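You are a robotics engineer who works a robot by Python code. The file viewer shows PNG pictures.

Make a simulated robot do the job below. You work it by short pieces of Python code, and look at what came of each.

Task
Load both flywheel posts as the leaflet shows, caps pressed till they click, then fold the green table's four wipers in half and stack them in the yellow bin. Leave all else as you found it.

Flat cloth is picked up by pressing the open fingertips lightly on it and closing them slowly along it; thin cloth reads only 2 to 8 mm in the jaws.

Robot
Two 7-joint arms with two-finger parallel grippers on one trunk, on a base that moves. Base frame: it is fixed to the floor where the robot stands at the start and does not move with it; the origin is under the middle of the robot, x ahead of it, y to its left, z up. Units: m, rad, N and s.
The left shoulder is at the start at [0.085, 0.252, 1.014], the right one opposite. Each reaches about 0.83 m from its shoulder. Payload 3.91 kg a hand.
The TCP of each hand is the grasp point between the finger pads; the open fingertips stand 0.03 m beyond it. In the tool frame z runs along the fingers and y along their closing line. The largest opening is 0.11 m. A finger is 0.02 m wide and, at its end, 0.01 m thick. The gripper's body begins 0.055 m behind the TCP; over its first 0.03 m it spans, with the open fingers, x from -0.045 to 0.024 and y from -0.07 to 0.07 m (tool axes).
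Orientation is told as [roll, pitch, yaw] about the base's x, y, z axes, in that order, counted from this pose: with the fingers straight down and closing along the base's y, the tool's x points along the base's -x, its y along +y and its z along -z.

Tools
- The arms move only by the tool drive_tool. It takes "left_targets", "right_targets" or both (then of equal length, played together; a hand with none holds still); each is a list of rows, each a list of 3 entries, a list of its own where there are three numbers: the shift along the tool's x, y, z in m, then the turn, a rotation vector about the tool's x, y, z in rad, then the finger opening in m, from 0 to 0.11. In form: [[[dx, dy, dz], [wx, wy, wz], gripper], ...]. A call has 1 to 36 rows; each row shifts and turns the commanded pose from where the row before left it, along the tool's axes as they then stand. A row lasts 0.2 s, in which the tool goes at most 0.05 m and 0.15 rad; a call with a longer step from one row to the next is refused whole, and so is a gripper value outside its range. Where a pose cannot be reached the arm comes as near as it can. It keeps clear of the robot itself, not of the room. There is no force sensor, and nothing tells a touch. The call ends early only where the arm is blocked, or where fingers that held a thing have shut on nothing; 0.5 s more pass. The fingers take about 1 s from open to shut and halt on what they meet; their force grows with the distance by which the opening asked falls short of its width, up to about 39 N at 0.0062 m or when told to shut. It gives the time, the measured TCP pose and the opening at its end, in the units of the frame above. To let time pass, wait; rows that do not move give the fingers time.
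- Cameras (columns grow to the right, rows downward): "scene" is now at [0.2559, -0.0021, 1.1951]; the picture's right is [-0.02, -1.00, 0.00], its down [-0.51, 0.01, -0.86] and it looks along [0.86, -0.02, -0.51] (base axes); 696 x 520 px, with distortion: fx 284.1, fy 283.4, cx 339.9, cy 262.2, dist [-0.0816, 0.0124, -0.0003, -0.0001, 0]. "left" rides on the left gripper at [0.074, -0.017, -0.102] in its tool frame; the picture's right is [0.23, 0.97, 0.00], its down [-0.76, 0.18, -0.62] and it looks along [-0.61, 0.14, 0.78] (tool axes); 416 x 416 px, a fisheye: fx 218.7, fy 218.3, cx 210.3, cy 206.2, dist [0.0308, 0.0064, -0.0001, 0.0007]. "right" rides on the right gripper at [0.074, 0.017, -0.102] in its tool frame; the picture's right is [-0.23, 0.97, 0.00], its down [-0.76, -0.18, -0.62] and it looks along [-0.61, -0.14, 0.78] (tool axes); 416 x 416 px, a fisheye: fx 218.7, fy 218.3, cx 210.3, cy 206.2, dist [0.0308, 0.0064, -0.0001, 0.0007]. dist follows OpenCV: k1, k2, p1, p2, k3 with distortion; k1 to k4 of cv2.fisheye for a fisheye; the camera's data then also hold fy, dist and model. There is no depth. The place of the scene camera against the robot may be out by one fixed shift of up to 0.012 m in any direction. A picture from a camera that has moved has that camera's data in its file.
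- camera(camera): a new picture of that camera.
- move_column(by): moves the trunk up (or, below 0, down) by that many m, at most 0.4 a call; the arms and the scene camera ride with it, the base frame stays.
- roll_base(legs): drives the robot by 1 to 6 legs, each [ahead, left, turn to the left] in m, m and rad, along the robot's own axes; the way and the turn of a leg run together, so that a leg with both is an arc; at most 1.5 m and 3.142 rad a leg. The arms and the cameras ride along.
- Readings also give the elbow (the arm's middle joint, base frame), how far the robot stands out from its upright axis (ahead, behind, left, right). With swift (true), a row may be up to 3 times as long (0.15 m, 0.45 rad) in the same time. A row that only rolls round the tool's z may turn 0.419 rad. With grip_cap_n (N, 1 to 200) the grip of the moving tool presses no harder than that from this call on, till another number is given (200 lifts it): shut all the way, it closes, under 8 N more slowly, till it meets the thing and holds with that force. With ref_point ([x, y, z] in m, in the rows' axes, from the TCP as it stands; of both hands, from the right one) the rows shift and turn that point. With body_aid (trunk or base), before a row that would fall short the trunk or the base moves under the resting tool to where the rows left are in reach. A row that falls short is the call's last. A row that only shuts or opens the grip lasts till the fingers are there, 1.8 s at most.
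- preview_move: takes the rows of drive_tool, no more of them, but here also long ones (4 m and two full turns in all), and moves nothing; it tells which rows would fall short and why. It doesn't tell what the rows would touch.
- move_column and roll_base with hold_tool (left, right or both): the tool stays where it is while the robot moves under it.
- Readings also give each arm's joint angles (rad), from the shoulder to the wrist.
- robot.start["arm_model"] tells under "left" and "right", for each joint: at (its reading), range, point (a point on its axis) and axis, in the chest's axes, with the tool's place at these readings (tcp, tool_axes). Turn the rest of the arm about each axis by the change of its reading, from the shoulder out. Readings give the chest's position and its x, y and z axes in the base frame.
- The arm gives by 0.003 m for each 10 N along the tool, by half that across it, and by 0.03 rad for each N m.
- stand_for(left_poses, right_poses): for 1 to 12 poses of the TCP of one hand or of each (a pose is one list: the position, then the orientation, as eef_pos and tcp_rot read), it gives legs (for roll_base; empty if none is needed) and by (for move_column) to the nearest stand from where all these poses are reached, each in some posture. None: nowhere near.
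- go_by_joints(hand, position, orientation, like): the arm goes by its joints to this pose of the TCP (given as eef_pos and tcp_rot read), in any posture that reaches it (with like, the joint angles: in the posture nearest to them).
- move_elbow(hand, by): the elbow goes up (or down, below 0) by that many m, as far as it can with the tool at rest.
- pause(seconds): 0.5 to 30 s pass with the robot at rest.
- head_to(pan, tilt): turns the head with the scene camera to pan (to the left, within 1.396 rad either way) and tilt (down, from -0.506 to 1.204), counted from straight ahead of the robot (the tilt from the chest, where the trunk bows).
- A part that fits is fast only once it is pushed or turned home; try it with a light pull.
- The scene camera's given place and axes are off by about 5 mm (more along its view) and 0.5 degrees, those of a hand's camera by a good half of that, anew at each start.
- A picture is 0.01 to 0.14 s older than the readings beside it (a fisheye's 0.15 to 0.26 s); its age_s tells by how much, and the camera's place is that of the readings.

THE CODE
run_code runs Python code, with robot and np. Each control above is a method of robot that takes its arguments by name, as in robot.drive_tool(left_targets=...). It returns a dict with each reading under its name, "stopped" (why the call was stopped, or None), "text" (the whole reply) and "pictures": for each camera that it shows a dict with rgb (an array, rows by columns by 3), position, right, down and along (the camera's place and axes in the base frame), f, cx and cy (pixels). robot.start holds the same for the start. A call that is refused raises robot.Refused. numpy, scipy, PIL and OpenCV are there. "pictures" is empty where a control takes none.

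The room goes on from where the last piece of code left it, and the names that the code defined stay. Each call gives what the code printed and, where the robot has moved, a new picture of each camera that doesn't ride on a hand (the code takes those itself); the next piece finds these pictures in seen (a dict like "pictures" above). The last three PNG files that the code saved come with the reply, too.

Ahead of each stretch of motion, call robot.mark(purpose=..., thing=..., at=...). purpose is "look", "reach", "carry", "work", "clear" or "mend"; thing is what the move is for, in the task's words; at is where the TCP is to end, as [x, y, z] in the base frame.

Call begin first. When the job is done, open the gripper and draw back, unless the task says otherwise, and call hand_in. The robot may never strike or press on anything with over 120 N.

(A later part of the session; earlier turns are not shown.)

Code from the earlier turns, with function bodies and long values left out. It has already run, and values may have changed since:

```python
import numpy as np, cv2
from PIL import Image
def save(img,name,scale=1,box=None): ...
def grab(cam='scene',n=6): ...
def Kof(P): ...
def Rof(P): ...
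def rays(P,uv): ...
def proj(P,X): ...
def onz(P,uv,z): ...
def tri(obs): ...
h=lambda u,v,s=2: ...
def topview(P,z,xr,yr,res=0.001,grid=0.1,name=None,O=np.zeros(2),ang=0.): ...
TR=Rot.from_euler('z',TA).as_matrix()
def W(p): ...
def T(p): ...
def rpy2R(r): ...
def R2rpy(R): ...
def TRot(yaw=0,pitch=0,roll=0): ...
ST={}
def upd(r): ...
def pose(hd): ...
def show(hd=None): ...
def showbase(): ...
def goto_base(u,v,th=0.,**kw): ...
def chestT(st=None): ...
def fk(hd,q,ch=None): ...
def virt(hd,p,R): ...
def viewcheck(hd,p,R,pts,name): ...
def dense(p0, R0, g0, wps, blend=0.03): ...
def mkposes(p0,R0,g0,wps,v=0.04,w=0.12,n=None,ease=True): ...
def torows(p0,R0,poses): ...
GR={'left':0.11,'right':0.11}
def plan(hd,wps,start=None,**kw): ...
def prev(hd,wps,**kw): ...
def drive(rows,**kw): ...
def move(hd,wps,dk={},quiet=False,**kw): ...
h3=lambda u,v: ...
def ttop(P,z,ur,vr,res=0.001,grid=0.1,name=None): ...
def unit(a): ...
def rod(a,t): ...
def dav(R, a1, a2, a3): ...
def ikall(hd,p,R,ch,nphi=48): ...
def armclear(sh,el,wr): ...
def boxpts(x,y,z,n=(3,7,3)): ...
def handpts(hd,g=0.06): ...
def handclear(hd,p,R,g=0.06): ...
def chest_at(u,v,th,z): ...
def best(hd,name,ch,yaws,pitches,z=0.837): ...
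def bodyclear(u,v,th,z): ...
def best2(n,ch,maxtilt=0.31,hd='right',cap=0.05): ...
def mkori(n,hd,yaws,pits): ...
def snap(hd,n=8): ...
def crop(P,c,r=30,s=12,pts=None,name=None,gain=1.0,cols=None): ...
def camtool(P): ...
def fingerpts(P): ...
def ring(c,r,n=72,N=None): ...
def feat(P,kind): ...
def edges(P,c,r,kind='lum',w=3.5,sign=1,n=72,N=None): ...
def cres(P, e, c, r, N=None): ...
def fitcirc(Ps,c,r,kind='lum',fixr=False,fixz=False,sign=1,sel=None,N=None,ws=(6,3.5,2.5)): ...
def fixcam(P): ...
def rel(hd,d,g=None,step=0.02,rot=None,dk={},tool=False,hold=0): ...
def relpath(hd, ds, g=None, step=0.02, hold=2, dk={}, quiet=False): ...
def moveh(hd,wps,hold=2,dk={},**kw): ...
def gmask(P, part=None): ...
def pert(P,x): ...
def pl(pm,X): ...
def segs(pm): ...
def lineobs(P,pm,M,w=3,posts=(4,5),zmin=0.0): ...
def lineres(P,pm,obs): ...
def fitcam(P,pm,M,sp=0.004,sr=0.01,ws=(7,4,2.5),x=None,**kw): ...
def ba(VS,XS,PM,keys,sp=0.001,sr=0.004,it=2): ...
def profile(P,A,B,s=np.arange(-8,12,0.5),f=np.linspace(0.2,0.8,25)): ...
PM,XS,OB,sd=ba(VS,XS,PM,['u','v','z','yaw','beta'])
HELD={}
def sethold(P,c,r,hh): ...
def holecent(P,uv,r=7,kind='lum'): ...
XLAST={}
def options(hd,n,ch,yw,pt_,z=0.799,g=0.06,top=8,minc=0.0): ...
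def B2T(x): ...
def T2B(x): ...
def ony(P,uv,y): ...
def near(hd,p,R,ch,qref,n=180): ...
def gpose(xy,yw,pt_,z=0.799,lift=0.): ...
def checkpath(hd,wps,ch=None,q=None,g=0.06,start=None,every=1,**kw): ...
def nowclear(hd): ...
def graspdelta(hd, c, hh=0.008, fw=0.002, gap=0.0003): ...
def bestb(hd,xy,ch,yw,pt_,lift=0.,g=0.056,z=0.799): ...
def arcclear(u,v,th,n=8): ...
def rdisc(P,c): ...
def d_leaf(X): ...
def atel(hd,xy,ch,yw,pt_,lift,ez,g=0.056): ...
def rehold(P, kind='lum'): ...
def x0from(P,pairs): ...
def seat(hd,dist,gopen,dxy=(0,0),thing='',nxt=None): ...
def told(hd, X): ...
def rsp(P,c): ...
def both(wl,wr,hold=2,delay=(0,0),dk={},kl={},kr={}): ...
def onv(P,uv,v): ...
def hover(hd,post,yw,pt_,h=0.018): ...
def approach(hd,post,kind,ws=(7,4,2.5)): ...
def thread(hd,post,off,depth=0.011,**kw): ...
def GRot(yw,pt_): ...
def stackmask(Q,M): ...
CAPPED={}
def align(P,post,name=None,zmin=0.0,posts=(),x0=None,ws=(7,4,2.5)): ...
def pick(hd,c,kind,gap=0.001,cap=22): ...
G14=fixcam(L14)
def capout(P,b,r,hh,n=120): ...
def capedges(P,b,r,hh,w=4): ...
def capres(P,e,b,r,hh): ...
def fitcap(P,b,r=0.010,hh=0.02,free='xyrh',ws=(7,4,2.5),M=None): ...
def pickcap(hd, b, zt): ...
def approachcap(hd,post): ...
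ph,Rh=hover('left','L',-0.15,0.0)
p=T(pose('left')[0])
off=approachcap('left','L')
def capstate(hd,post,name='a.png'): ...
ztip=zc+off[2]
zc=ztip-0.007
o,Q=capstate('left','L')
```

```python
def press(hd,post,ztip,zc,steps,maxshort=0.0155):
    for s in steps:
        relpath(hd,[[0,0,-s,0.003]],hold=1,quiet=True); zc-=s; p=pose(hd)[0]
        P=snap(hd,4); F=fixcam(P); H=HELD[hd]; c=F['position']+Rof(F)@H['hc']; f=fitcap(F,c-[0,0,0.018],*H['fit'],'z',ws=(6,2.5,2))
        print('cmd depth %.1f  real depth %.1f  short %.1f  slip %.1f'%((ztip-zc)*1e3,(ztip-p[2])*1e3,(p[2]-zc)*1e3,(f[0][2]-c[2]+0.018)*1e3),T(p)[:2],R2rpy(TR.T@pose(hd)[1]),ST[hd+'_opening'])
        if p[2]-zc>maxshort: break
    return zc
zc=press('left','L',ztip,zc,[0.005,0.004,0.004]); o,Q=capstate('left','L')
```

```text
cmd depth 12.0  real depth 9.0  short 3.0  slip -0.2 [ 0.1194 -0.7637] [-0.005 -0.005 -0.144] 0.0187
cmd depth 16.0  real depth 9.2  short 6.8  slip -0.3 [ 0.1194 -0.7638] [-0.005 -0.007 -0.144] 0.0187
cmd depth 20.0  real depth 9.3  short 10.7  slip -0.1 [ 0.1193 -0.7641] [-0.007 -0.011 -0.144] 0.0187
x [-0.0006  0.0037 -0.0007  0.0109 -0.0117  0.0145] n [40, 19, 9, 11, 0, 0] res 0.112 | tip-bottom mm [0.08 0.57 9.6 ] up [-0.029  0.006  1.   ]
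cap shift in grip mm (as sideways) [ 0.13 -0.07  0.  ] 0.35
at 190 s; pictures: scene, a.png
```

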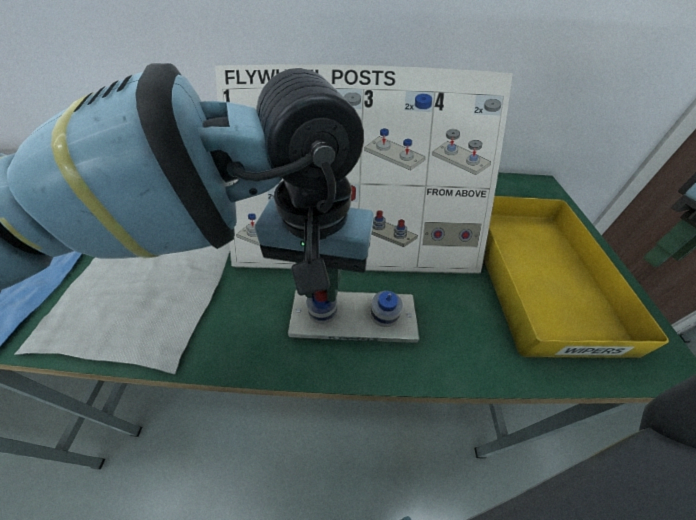

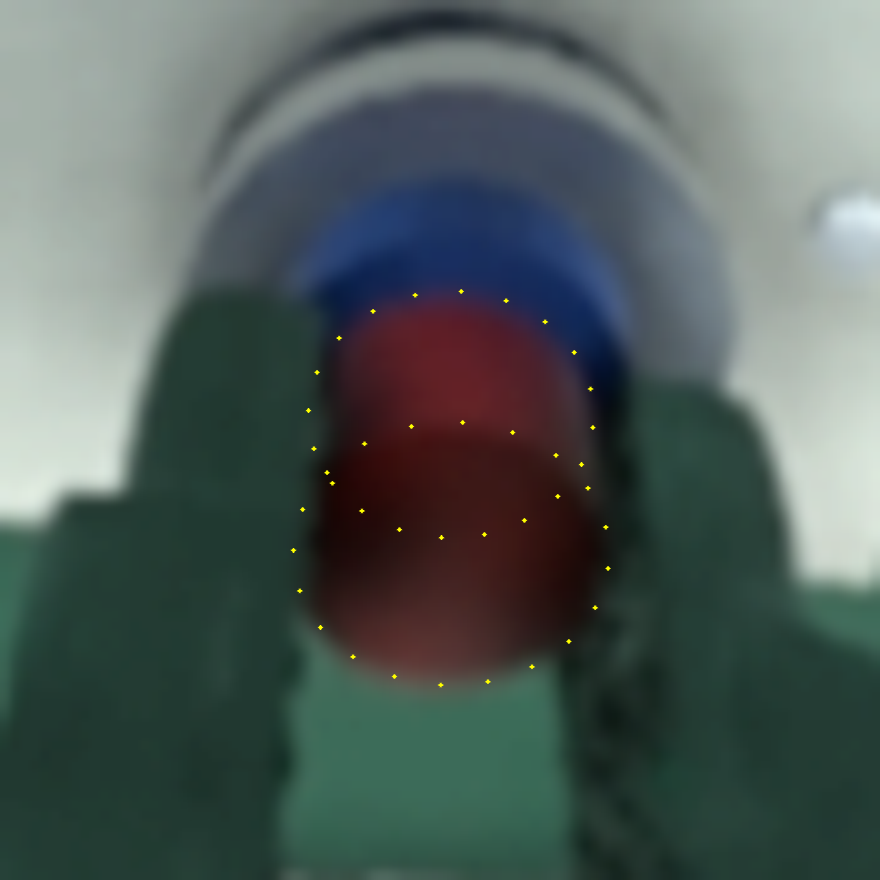

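```python
def spacertop(Q,s):
    c=pl(PM,[0,s*0.045,0.039])[0]; a=fitcirc([Q],c,0.01312,'bluec',fixr=True); return (a[0]-pl(PM,[0,s*0.045,0])[0])@TR,a[2]
x,obs,m=fitcam(G14,PM,stackmask(pert(G14,XLAST['left']),gmask(G14)),sp=0.02,sr=0.008,x=XLAST['left'],posts=()); Q14=pert(G14,x)
ims=[]
for Q_,s in((Q14,1),(Q,-1)):
    c=pl(PM,[0,s*0.045,0])[0]; pts=np.r_[proj(Q_,ring(c+[0,0,0.038],0.013,20)),proj(Q_,ring(c+[0,0,0.028],0.021,20))]
    ims.append(crop(Q_,proj(Q_,c+[0,0,0.03])[0],32,10,pts,gain=1.5,cols=[(255,255,0)]*20+[(255,0,0)]*20))
Image.fromarray(np.hstack(ims)).save('b.png')
zc=press('left','L',ztip,zc,[0.003,0.003],maxshort=0.016)
```

```text
cmd depth 23.0  real depth 10.3  short 12.7  slip -0.1 [ 0.1191 -0.7638] [-0.007 -0.009 -0.144] 0.0187
cmd depth 26.0  real depth 11.5  short 14.5  slip 0.8 [ 0.1191 -0.764 ] [-0.007 -0.012 -0.144] 0.0191
at 191 s; pictures: scene, b.png
```

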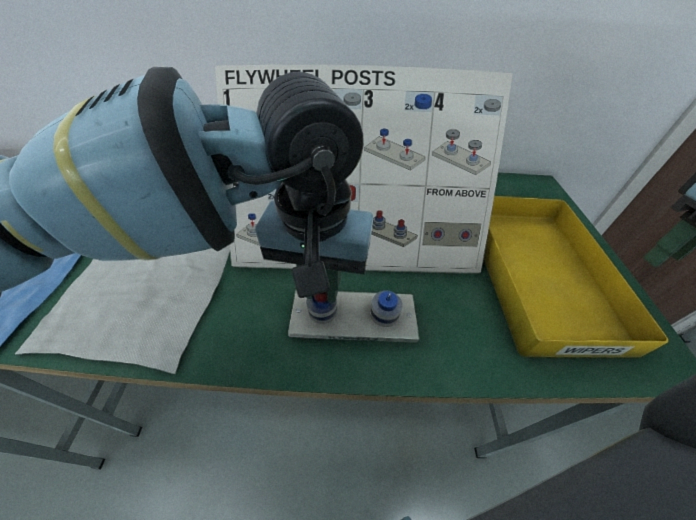

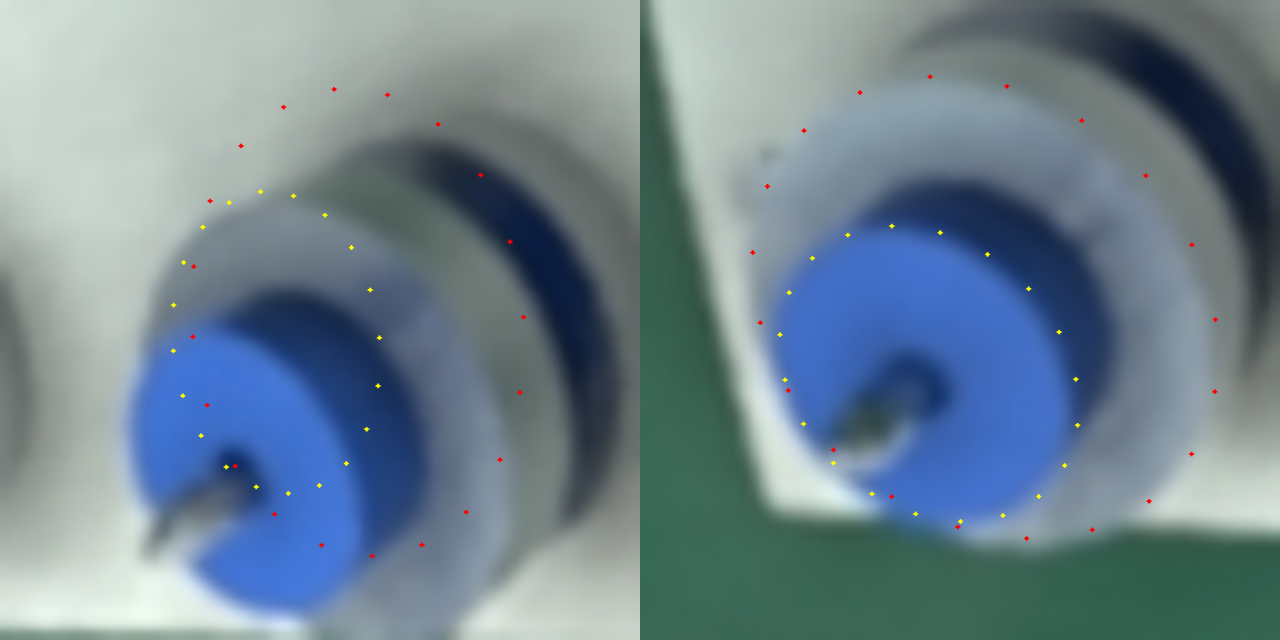

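```python
o,Q=capstate('left','L'); H=HELD['left']; c=Q['position']+Rof(Q)@H['hc']; base=pl(PM,[0,0.045,0])[0]
f=fitcap(Q,c-[0,0,0.018],*H['fit'],'z',ws=(6,2.5,2)); print('cap bottom over plate',(f[0]-base)@TR,f[3])
pts=np.r_[proj(Q,ring(base+[0,0,0.0395],0.013,24)),proj(Q,ring(f[0],f[1],20)),proj(Q,ring(f[0]+[0,0,f[2]],f[1],20))]
crop(Q,(211,165),36,14,pts,'a.png',gain=1.8,cols=[(0,255,255)]*24+[(255,255,0)]*40)
S8=grab(n=16); save(S8['rgb'],'b.png',10,(290,265,420,335))
```

```text
x [-0.0018  0.0041 -0.001   0.0087 -0.0186  0.0155] n [40, 18, 8, 10, 0, 0] res 0.107 | tip-bottom mm [ 0.43  0.19 11.71] up [-0.036  0.01   0.999]
cap shift in grip mm (as sideways) [ 0.79 -0.1   0.  ] 0.31
cap bottom over plate [-0.0011 -0.      0.0414] 0.48857606577564966
at 191 s; pictures: a.png, b.png
```

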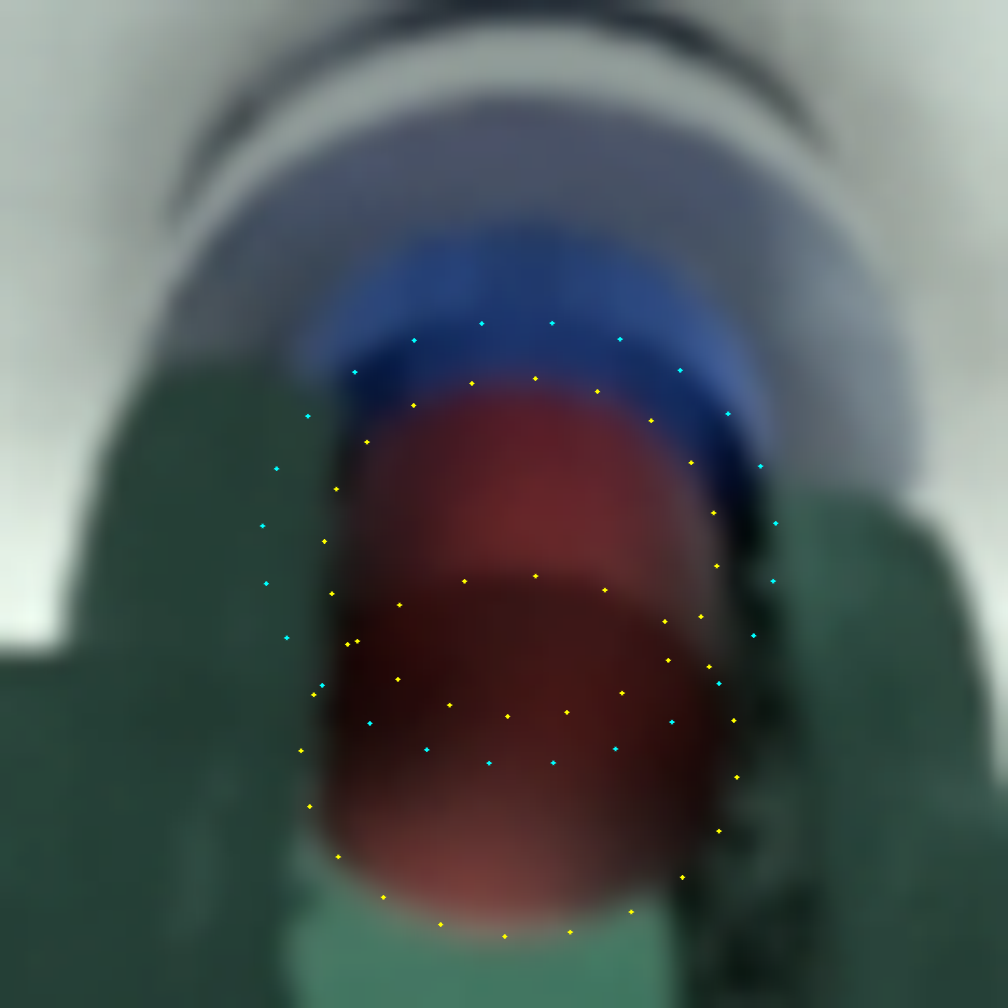

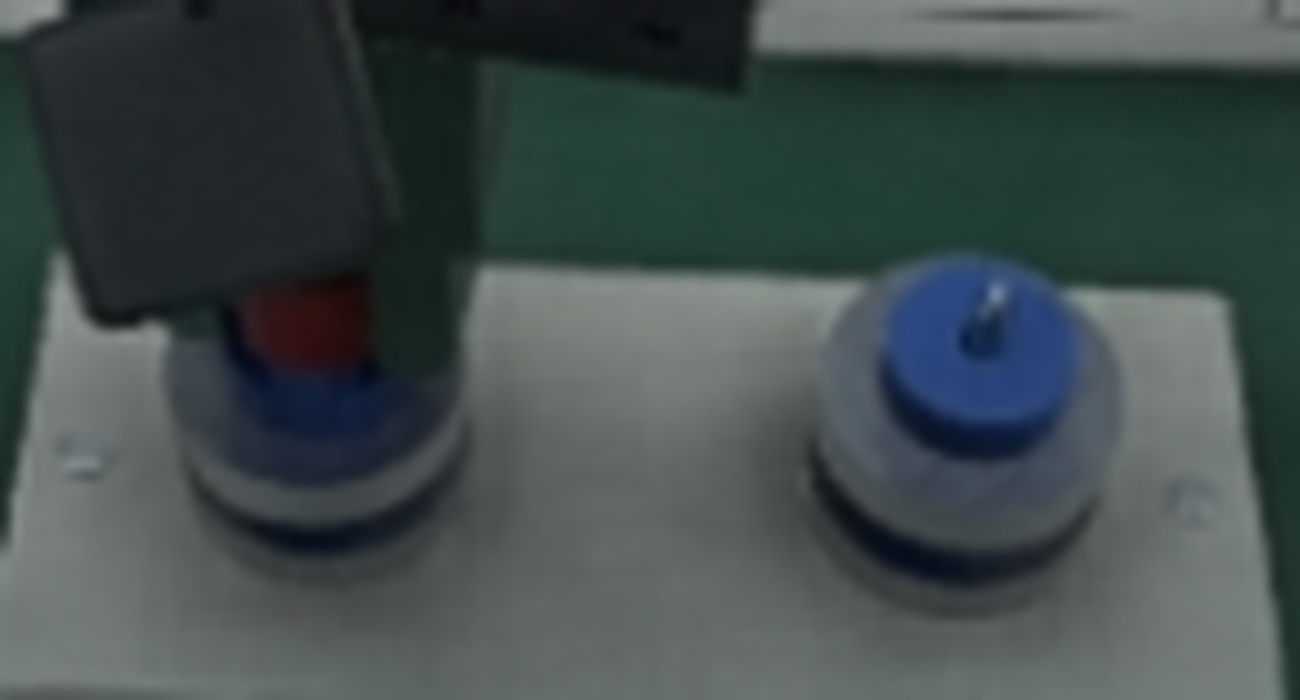

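```python
def pulltest(hd,post,zc):
    s=1 if post=='L' else -1; base=pl(PM,[0,s*0.045,0])[0]; H=HELD[hd]
    up=pose(hd)[0][2]-zc
    relpath(hd,[[0,0,up,0.006]],hold=1); z0=pose(hd)[0][2]
    relpath(hd,[[0,0,0,1],[0,0,0.007,0.0035]],hold=2,dk=dict(grip_cap_n=3))
    P=snap(hd,12); o,Q=align(P,post,x0=XLAST[hd],ws=(4,2.5,1.8)); print('hand rose mm',(pose(hd)[0][2]-z0)*1e3)
    f=fitcap(Q,base+[0,0,0.043],*H['fit'],'z',ws=(8,4,2.5,2)); print('cap bottom over plate',(f[0]-base)@TR,f[3])
    pts=np.r_[proj(Q,ring(base+[0,0,0.0395],0.013,24)),proj(Q,ring(f[0],f[1],20)),proj(Q,ring(f[0]+[0,0,f[2]],f[1],20))]
    crop(Q,(211,165),36,14,pts,'a.png',gain=1.8,cols=[(0,255,255)]*24+[(255,255,0)]*40); return Q
Q=pulltest('left','L',zc)
```

```text
left T [ 0.1192 -0.764   0.8811] rpy [-0.007 -0.007 -0.144] open 0.0187 elbow [-0.02   -0.4881  1.038 ] q [2.203, 0.03, -1.468, 1.583, -1.541, 1.665, -2.084]
left T [ 0.1195 -0.7639  0.8873] rpy [-0.005 -0.005 -0.145] open 0.0199 elbow [-0.0199 -0.4892  1.0419] q [2.211, 0.026, -1.459, 1.576, -1.531, 1.676, -2.086]
x [-0.0009  0.003  -0.0008  0.0126 -0.0125  0.0165] n [40, 19, 8, 12, 0, 0] res 0.112 | tip-bottom mm [0.33 0.58 5.61] up [-0.024  0.001  1.   ]
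hand rose mm 6.199999999999983
cap bottom over plate [0.     0.     0.0402] 0.49986663368258394
at 194 s; pictures: scene, a.png
```

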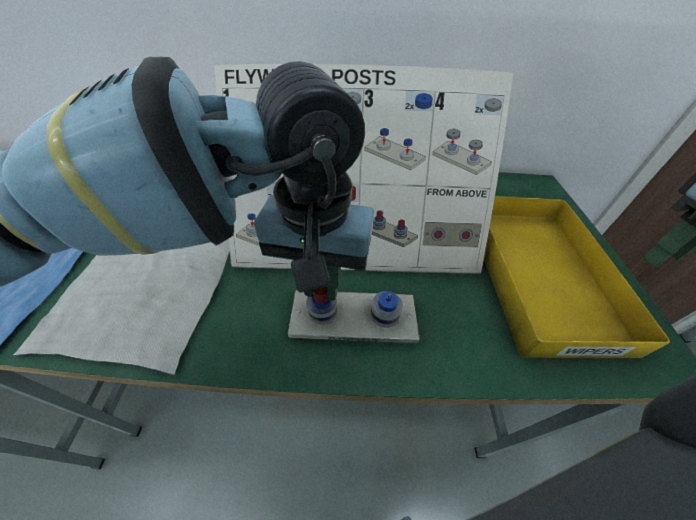

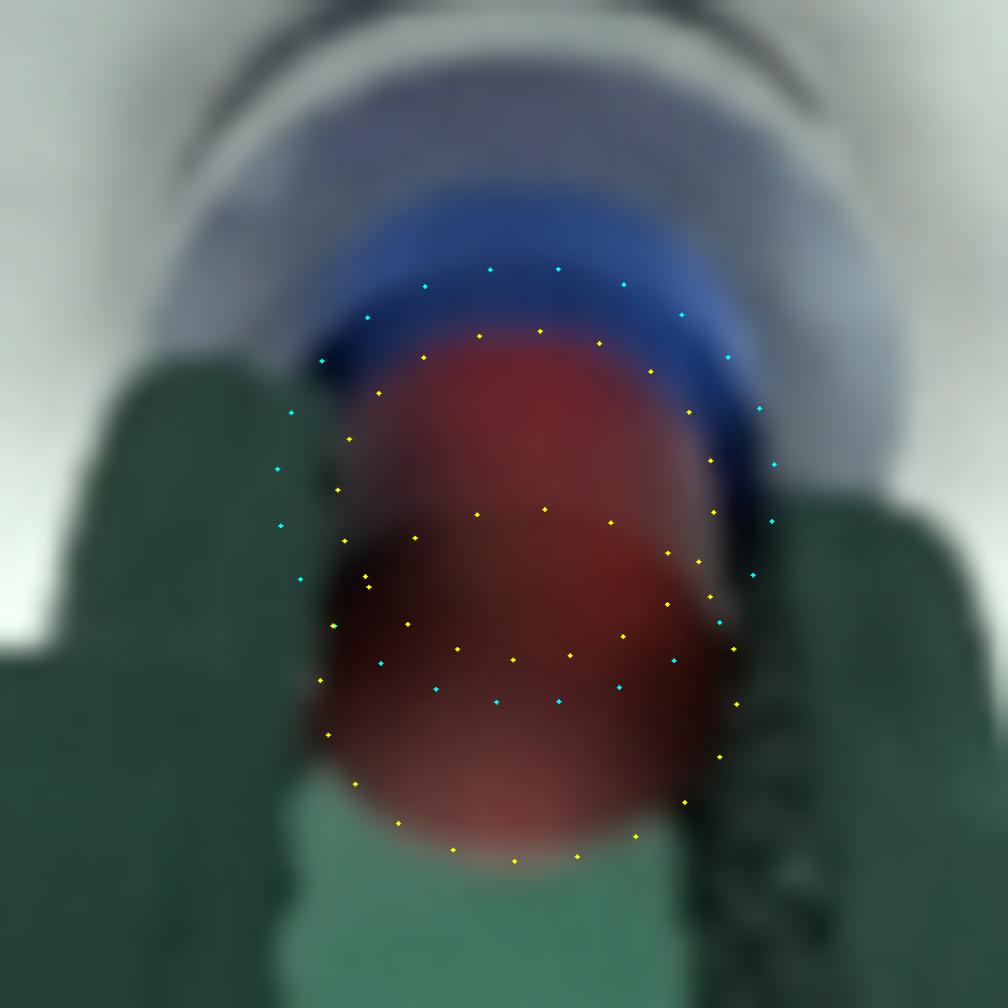

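```python
import inspect
show('left'); show('right'); showbase(); print(GR, CAPPED)
P=grab('scene',3)
save(P['rgb'],'s.png',2)
```

```text
left T [ 0.1195 -0.7639  0.8873] rpy [-0.005 -0.005 -0.145] open 0.0199 elbow [-0.0199 -0.4892  1.0419] q [2.211, 0.026, -1.459, 1.576, -1.531, 1.676, -2.086]
right T [ 0.1841 -1.2599  0.9203] rpy [-0.002  0.003  0.297] open 0.0413 elbow [-0.087  -1.3833  1.0319] q [2.183, 1.78, -1.318, 1.939, 1.665, -1.824, 0.23]
base [-0.3274 -0.8492  0.    ] 0.356 chest [-0.2672 -0.8276  1.0363] [ 0.6652  0.4885 -0.5647] [-0.286, 0.229] [0.51, 0.32, 0.31, 0.64]
{'left': 0.0, 'right': 0.04} {}
at 194 s; pictures: s.png
```

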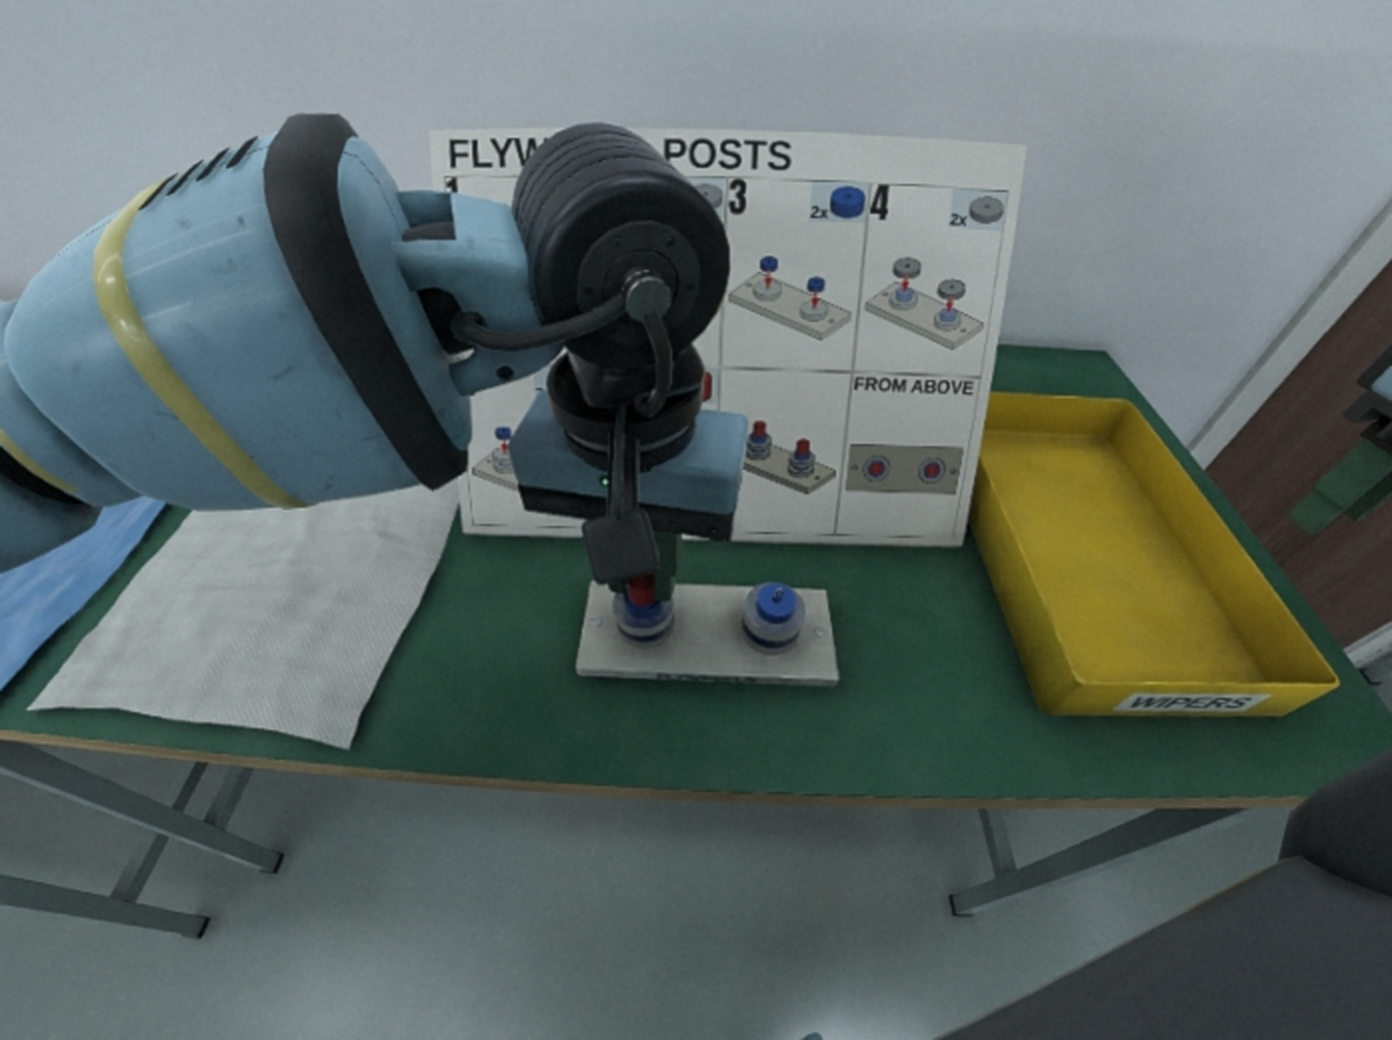

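```python
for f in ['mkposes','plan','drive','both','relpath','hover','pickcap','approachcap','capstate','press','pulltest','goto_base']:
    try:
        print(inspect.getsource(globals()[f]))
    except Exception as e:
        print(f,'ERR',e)
print(capb, T(capb) if len(np.ravel(capb))==3 else '')
```

```text
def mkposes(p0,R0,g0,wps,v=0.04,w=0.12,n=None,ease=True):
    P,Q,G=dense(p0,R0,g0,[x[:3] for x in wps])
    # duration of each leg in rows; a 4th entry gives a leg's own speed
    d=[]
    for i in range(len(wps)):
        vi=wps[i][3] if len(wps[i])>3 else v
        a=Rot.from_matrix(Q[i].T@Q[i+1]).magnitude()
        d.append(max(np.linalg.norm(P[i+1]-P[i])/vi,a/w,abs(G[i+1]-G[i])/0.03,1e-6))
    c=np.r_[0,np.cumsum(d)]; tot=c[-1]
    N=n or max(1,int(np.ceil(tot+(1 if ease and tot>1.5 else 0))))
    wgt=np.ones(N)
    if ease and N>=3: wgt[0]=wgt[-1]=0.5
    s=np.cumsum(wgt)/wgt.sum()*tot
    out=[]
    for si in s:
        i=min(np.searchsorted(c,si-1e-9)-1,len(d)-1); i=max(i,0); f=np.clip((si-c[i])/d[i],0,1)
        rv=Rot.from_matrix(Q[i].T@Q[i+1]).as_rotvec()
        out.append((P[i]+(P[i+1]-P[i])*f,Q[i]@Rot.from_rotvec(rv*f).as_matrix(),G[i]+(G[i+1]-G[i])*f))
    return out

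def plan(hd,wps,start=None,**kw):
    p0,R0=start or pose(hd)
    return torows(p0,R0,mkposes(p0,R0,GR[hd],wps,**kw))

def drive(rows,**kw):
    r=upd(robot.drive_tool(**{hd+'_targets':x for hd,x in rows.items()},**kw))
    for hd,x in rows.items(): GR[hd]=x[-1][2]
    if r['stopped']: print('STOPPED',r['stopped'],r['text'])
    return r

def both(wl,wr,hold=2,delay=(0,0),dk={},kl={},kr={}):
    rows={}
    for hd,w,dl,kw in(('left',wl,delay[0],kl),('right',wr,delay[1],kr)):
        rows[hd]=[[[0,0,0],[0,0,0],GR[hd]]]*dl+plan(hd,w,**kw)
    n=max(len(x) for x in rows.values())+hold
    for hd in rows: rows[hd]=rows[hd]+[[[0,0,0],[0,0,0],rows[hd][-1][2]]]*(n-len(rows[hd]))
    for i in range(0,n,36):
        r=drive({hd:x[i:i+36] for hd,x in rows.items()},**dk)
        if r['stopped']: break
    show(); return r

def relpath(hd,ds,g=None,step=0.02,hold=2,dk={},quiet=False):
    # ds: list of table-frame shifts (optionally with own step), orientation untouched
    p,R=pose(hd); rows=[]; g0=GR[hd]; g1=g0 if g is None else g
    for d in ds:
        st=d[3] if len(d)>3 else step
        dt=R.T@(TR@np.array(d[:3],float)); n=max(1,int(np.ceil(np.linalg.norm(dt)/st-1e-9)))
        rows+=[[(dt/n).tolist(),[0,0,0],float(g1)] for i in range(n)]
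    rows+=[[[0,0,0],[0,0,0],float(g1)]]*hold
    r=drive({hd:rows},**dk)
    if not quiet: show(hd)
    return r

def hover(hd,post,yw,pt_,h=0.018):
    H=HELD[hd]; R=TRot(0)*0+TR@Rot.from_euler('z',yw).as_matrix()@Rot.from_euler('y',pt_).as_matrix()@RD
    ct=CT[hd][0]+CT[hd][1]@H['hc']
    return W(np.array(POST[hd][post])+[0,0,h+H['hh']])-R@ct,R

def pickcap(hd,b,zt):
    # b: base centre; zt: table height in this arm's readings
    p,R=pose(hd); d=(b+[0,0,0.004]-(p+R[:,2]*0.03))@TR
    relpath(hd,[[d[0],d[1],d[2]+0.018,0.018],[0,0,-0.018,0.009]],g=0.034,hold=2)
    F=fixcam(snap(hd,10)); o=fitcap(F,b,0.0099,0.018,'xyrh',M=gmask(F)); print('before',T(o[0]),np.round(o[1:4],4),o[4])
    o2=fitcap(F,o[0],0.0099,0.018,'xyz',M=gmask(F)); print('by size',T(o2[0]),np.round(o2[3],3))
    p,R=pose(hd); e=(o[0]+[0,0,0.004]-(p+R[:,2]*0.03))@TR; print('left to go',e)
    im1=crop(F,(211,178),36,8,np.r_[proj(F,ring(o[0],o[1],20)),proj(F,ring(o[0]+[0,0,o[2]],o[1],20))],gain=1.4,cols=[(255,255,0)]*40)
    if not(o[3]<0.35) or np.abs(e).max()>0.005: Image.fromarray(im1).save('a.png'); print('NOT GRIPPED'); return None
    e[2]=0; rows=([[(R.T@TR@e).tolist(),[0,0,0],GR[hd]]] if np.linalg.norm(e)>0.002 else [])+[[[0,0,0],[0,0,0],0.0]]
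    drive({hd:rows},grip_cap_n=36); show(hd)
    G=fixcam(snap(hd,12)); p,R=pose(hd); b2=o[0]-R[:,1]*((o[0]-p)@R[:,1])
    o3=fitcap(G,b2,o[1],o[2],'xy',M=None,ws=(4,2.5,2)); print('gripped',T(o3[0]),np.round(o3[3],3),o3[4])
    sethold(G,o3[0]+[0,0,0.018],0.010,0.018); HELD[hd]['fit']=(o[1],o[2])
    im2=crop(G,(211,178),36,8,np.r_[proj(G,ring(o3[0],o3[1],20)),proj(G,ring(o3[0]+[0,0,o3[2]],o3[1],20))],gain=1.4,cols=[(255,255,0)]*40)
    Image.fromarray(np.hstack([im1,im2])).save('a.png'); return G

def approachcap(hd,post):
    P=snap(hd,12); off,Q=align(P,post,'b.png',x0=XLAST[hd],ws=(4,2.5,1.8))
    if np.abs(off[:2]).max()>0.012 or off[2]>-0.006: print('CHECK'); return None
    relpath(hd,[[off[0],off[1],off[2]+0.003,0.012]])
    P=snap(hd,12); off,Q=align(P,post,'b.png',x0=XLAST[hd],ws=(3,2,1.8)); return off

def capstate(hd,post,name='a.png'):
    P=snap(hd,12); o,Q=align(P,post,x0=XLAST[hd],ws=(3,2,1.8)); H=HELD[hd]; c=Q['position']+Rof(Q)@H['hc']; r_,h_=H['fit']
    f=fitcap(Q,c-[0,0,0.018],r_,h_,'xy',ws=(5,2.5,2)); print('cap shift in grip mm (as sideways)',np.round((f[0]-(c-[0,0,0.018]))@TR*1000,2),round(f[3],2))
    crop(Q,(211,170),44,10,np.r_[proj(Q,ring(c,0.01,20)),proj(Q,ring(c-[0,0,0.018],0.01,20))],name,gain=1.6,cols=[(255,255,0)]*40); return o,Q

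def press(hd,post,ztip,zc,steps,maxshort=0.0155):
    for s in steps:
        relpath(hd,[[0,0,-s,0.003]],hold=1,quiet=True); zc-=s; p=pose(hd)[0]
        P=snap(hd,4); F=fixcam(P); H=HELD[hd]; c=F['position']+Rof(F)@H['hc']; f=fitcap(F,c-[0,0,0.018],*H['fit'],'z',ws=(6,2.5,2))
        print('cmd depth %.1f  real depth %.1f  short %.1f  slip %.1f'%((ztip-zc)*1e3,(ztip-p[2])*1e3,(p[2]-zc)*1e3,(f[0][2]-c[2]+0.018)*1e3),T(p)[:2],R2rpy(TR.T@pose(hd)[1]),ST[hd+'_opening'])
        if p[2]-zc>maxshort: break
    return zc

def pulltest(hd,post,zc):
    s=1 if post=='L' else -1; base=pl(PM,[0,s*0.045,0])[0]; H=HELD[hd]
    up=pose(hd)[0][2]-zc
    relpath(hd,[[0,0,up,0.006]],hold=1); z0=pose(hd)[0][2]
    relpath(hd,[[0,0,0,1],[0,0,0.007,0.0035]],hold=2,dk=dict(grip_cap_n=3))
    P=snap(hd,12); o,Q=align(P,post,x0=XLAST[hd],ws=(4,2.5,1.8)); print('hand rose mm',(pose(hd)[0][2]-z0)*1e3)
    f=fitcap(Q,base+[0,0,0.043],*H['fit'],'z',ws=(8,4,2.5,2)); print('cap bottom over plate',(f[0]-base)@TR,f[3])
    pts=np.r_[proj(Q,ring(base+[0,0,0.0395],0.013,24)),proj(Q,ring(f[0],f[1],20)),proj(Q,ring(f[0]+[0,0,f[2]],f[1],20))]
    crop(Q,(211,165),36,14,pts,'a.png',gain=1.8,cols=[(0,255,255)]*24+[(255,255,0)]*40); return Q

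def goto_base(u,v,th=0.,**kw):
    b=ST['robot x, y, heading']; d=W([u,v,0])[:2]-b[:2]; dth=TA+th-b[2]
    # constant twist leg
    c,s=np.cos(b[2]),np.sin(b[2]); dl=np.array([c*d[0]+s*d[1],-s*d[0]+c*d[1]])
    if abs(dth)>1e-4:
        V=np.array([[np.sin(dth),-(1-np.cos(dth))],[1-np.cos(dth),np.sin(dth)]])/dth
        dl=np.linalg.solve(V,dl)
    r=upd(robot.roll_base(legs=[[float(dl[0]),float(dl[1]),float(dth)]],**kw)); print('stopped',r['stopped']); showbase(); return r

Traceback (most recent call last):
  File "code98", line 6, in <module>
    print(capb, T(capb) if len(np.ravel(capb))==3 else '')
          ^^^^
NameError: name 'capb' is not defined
at 194 s; pictures: none, as the robot has not moved
```

```python
park=W([0.07,-0.60,0.94])
robot.mark(purpose='clear',thing='left flywheel post cap',at=park.tolist())
drive({'left':[[[0,0,0],[0,0,0],0.04]]},grip_cap_n=22)
p,R=pose('left')
moveh('left',[(p+[0,0,0.045],None,None,0.025),(park,None,None,0.045)],hold=1)
CAPPED[1]=True
arcclear(-0.214,-1.06,0.9)
```

```text
left T [ 0.0701 -0.6003  0.9392] rpy [-0.007 -0.004 -0.145] open 0.0398 elbow [-0.1066 -0.3513  1.072 ] q [2.309, 0.517, -1.419, 1.897, -1.381, 1.731, -2.236]
[-0.32 -0.88] 0.42 [0.19 0.3 ] [ 0.06 -0.6   0.94] 0.172 0.249 [ 0.22 -1.25  0.92] 0.165 0.231
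[-0.31 -0.91] 0.49 [0.17 0.28] [ 0.05 -0.61  0.94] 0.182 0.258 [ 0.25 -1.25  0.92] 0.148 0.209
[-0.3  -0.94] 0.56 [0.15 0.26] [ 0.04 -0.61  0.94] 0.188 0.266 [ 0.29 -1.23  0.92] 0.131 0.187
[-0.29 -0.96] 0.63 [0.13 0.24] [ 0.03 -0.62  0.94] 0.194 0.275 [ 0.32 -1.22  0.92] 0.117 0.165
[-0.27 -0.99] 0.7 [0.1  0.21] [ 0.02 -0.62  0.94] 0.2 0.282 [ 0.35 -1.21  0.92] 0.101 0.144
[-0.25 -1.01] 0.76 [0.08 0.19] [ 0.01 -0.63  0.94] 0.206 0.29 [ 0.38 -1.19  0.92] 0.086 0.125
[-0.23 -1.04] 0.83 [0.06 0.16] [ 0.   -0.63  0.94] 0.212 0.297 [ 0.41 -1.17  0.92] 0.076 0.11
[-0.21 -1.06] 0.9 [0.03 0.13] [-0.   -0.64  0.94] 0.217 0.304 [ 0.44 -1.15  0.92] 0.048 0.085
at 196 s; pictures: scene
```

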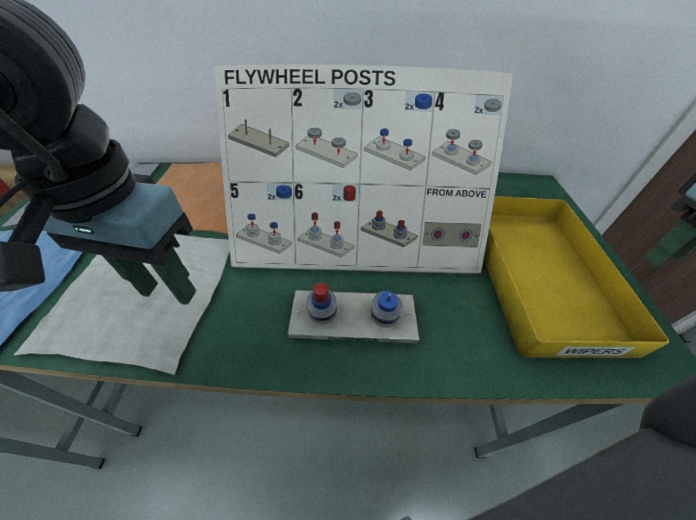

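```python
robot.mark(purpose='reach',thing='red cap for the right post',at=W([0.453,-1.037,0.833]).tolist())
r=goto_base(-0.214,-1.06,0.9); show('right'); nowclear('right')
F=fixcam(snap('right',8))
save(F['rgb'],'r.png',2)
print(proj(F,W([0.453,-1.037,0.808])))
```

```text
stopped None
base [-0.2159 -1.0587  0.    ] 0.9099999999999999 chest [-0.1749 -1.008   1.0369] [ 0.3109  0.7649 -0.5642] [-0.286, 0.228] [0.51, 0.32, 0.46, 0.64]
right T [ 0.4362 -1.1397  0.9204] rpy [-0.003  0.003  0.849] open 0.0413 elbow [ 0.27   -1.3864  1.0322] q [2.182, 1.78, -1.319, 1.941, 1.663, -1.822, 0.229]
clear arm [0.093 0.086 0.081] hand [0.067 0.049]
[[271.6347 193.6441]]
at 199 s; pictures: scene, r.png
```

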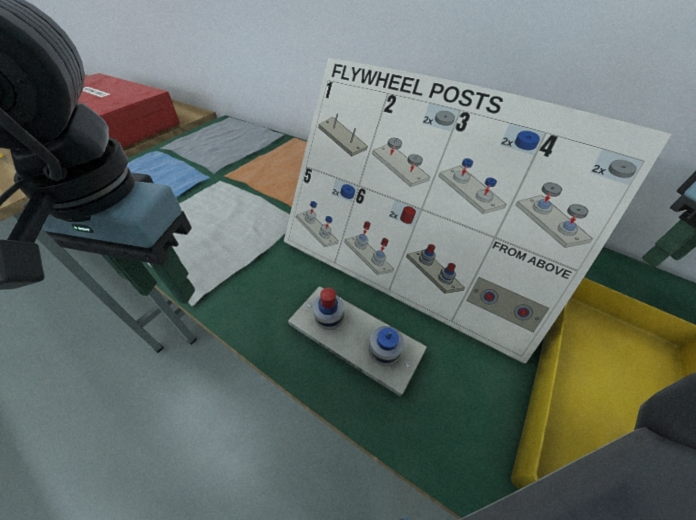

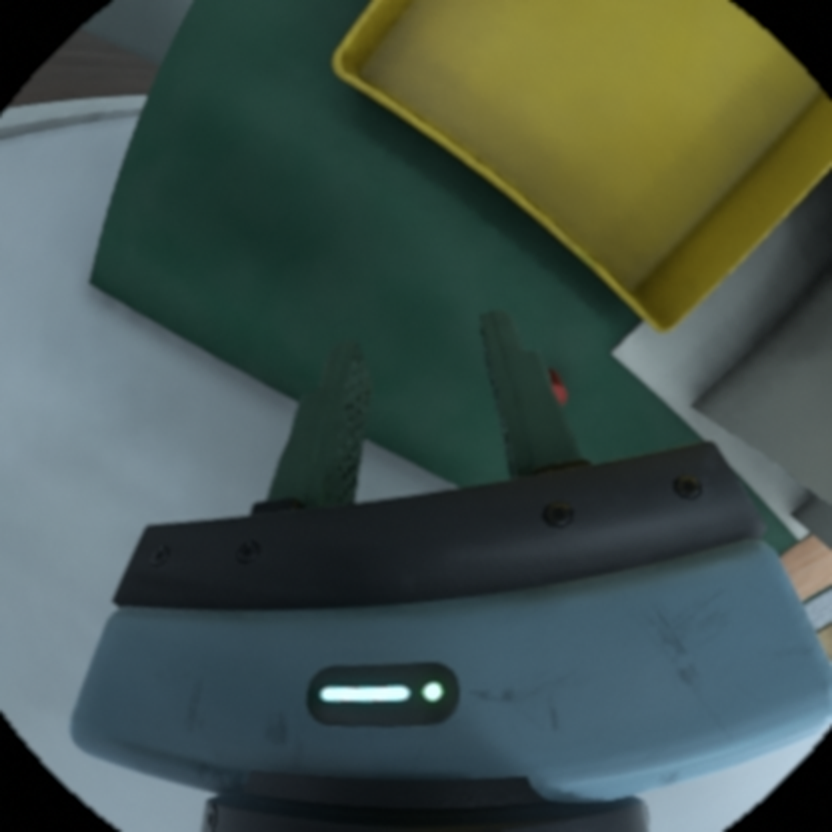

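```python
for yw in (0.85,1.0,1.15,1.3,1.45):
    p,R=gpose((0.453,-1.037),yw,0,0.799,0.04); p2,_=gpose((0.453,-1.037),yw,0,0.799,0.004)
    print('yaw',yw)
    checkpath('right',[(p+[0,0,0.02],R,0.04),(p2,R,0.034)],every=2)
```

```text
yaw 0.85
0 [ 0.439 -1.124  0.916] hand [0.064 0.046] arm [0.08  0.083 0.081] el [ 0.28 -1.38  1.03] [ 2.21  1.74 -1.36  1.93  1.65 -1.81  0.26]
2 [ 0.449 -1.062  0.897] hand [0.041 0.036] arm [0.04  0.073 0.081] el [ 0.31 -1.33  1.03] [ 2.75  1.58 -1.97  1.87  1.62 -1.75  0.36]
4 [ 0.453 -1.037  0.849] hand [0.059 0.032] arm [0.041 0.069 0.081] el [ 0.32 -1.32  1.04] [ 2.64  1.51 -2.02  1.85  1.6  -1.58  0.38]
yaw 1.0
0 [ 0.439 -1.124  0.916] hand [0.063 0.046] arm [0.08  0.083 0.081] el [ 0.28 -1.38  1.03] [ 2.21  1.74 -1.36  1.93  1.65 -1.81  0.24]
2 [ 0.449 -1.062  0.897] hand [0.042 0.035] arm [0.04  0.073 0.081] el [ 0.31 -1.33  1.03] [ 2.75  1.58 -1.96  1.87  1.62 -1.75  0.24]
4 [ 0.453 -1.037  0.849] hand [0.063 0.031] arm [0.041 0.069 0.081] el [ 0.32 -1.32  1.04] [ 2.64  1.51 -2.02  1.85  1.6  -1.58  0.23]
yaw 1.15
0 [ 0.439 -1.124  0.916] hand [0.061 0.046] arm [0.08  0.083 0.081] el [ 0.28 -1.38  1.03] [ 2.21  1.74 -1.36  1.93  1.65 -1.81  0.21]
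2 [ 0.449 -1.062  0.897] hand [0.046 0.035] arm [0.04  0.073 0.081] el [ 0.31 -1.33  1.03] [ 2.75  1.58 -1.96  1.87  1.62 -1.75  0.13]
4 [ 0.453 -1.037  0.849] hand [0.062 0.032] arm [0.041 0.069 0.081] el [ 0.32 -1.32  1.04] [ 2.64  1.51 -2.02  1.85  1.6  -1.58  0.08]
yaw 1.3
0 [ 0.438 -1.128  0.917] hand [0.062 0.046] arm [0.083 0.084 0.081] el [ 0.28 -1.38  1.03] [ 2.15  1.75 -1.3   1.94  1.66 -1.8   0.2 ]
2 [ 0.446 -1.081  0.902] hand [0.047 0.038] arm [0.05  0.076 0.081] el [ 0.3  -1.35  1.03] [ 2.12  1.63 -1.32  1.89  1.64 -1.76  0.07]
4 [ 0.453 -1.037  0.885] hand [0.049 0.035] arm [0.034 0.069 0.081] el [ 0.33 -1.31  1.03] [ 1.96  1.51 -1.21  1.84  1.6  -1.73 -0.06]
6 [ 0.453 -1.037  0.833] hand [0.073 0.035] arm [0.048 0.069 0.081] el [ 0.32 -1.32  1.02] [ 1.8   1.52 -1.2   1.85  1.55 -1.58 -0.07]
yaw 1.45
0 [ 0.438 -1.13   0.918] hand [0.062 0.046] arm [0.085 0.084 0.081] el [ 0.27 -1.38  1.03] [ 2.16  1.76 -1.31  1.94  1.66 -1.81  0.19]
2 [ 0.444 -1.093  0.906] hand [0.05  0.041] arm [0.057 0.078 0.081] el [ 0.3  -1.36  1.03] [ 2.2   1.66 -1.39  1.91  1.64 -1.78  0.04]
4 [ 0.45  -1.055  0.895] hand [0.044 0.039] arm [0.038 0.072 0.081] el [ 0.32 -1.33  1.03] [ 2.14  1.56 -1.36  1.86  1.62 -1.74 -0.13]
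6 [ 0.453 -1.037  0.851] hand [0.065 0.039] arm [0.04  0.069 0.081] el [ 0.32 -1.32  1.03] [ 2.2   1.52 -1.55  1.85  1.58 -1.61 -0.22]
at 199 s; pictures: none, as the robot has not moved
```

```python
p,R=gpose((0.452,-1.040),1.0,0,0.799,0.04)
moveh('right',[(p+TR@[0,-0.01,0.018],R,0.04,0.03),(p,R,0.04,0.02)])
nowclear('right')
F=fixcam(snap('right',10)); o=fitcap(F,W([0.453,-1.037,0.799]),0.0099,0.018,'xy'); print(T(o[0]),o[1:])
o2=fitcap(F,o[0],0.0099,0.018,'xyz'); print(T(o2[0]),o2[1:])
c=proj(F,o[0])[0]
im=crop(F,(int(c[0]),int(c[1])),40,10,np.r_[proj(F,ring(o[0],o[1],20)),proj(F,ring(o[0]+[0,0,o[2]],o[1],20))],'a.png',gain=1.4,cols=[(255,255,0)]*40)
save(F['rgb'],'r.png',2)
```

```text
right T [ 0.4526 -1.0407  0.8681] rpy [0.004 0.    1.001] open 0.0413 elbow [ 0.3224 -1.3191  1.0269] q [2.065, 1.525, -1.363, 1.848, 1.597, -1.67, 0.23]
clear arm [0.037 0.069 0.081] hand [0.053 0.031]
[ 0.4526 -1.0365  0.799 ] (np.float64(0.0099), np.float64(0.018), np.float64(0.19925131465596463), 64)
[ 0.453  -1.036   0.7978] (np.float64(0.0099), np.float64(0.018), np.float64(0.19527764382439516), 64)
at 200 s; pictures: scene, a.png, r.png
```

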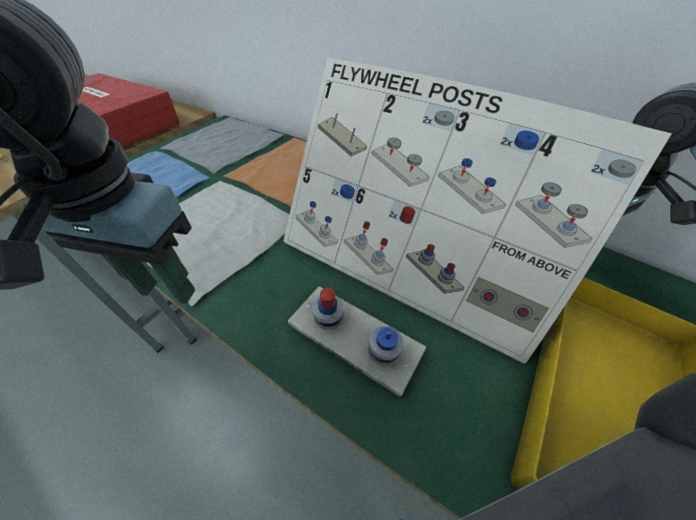

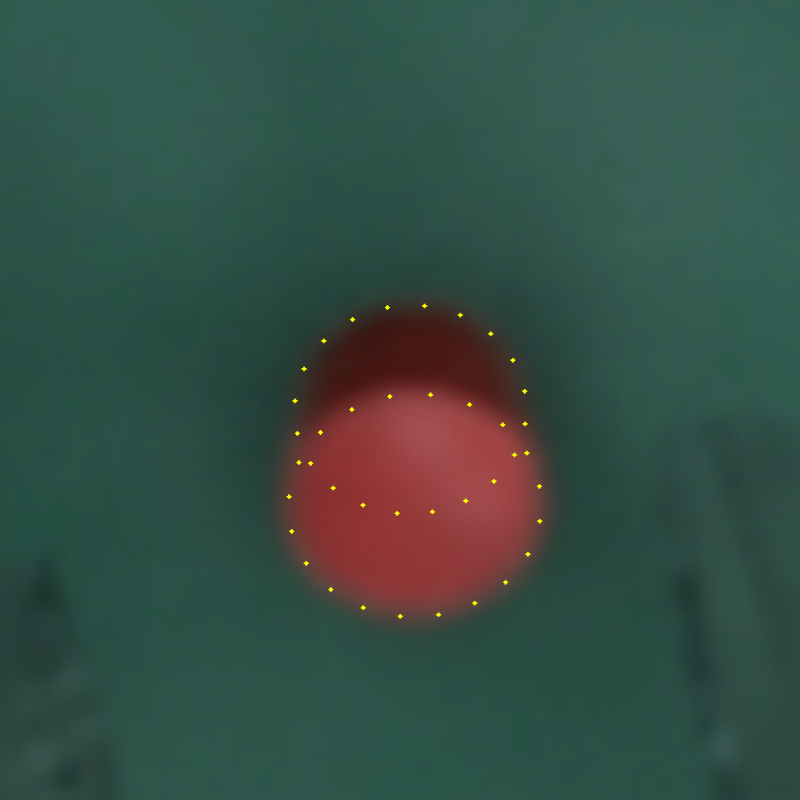

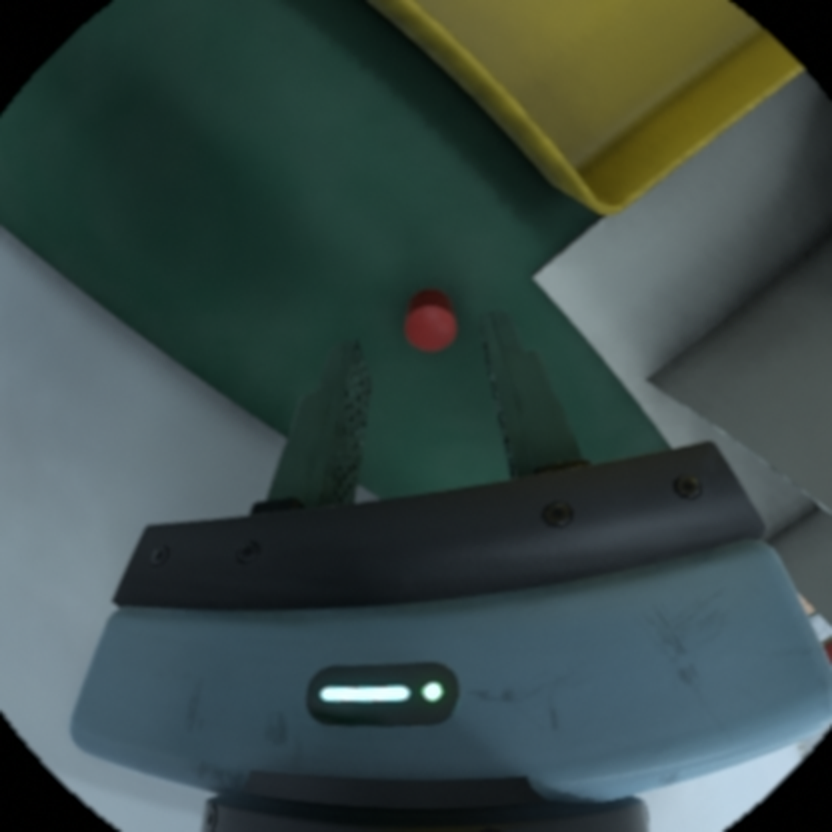

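```python
G=pickcap('right',o[0],0.799)
nowclear('right')
```

```text
right T [ 0.4533 -1.0369  0.8332] rpy [0.004 0.002 1.001] open 0.0335 elbow [ 0.324  -1.3174  1.022 ] q [1.995, 1.517, -1.395, 1.845, 1.566, -1.574, 0.234]
before [ 0.4531 -1.0374  0.799 ] [0.0099 0.0177 0.1964] 60
by size [ 0.4535 -1.037   0.7979] 0.199
left to go [-0.0001 -0.0005 -0.0002]
right T [ 0.4532 -1.0369  0.8333] rpy [0.002 0.002 1.001] open 0.0187 elbow [ 0.324  -1.3174  1.022 ] q [1.995, 1.518, -1.395, 1.847, 1.566, -1.574, 0.234]
gripped [ 0.4534 -1.0373  0.799 ] 0.302 64
held top centre in tool [ 0.0002 -0.0003  0.0163] px [[211.0943 185.0545]]
clear arm [0.048 0.069 0.081] hand [0.071 0.03 ]
at 202 s; pictures: scene, a.png
```

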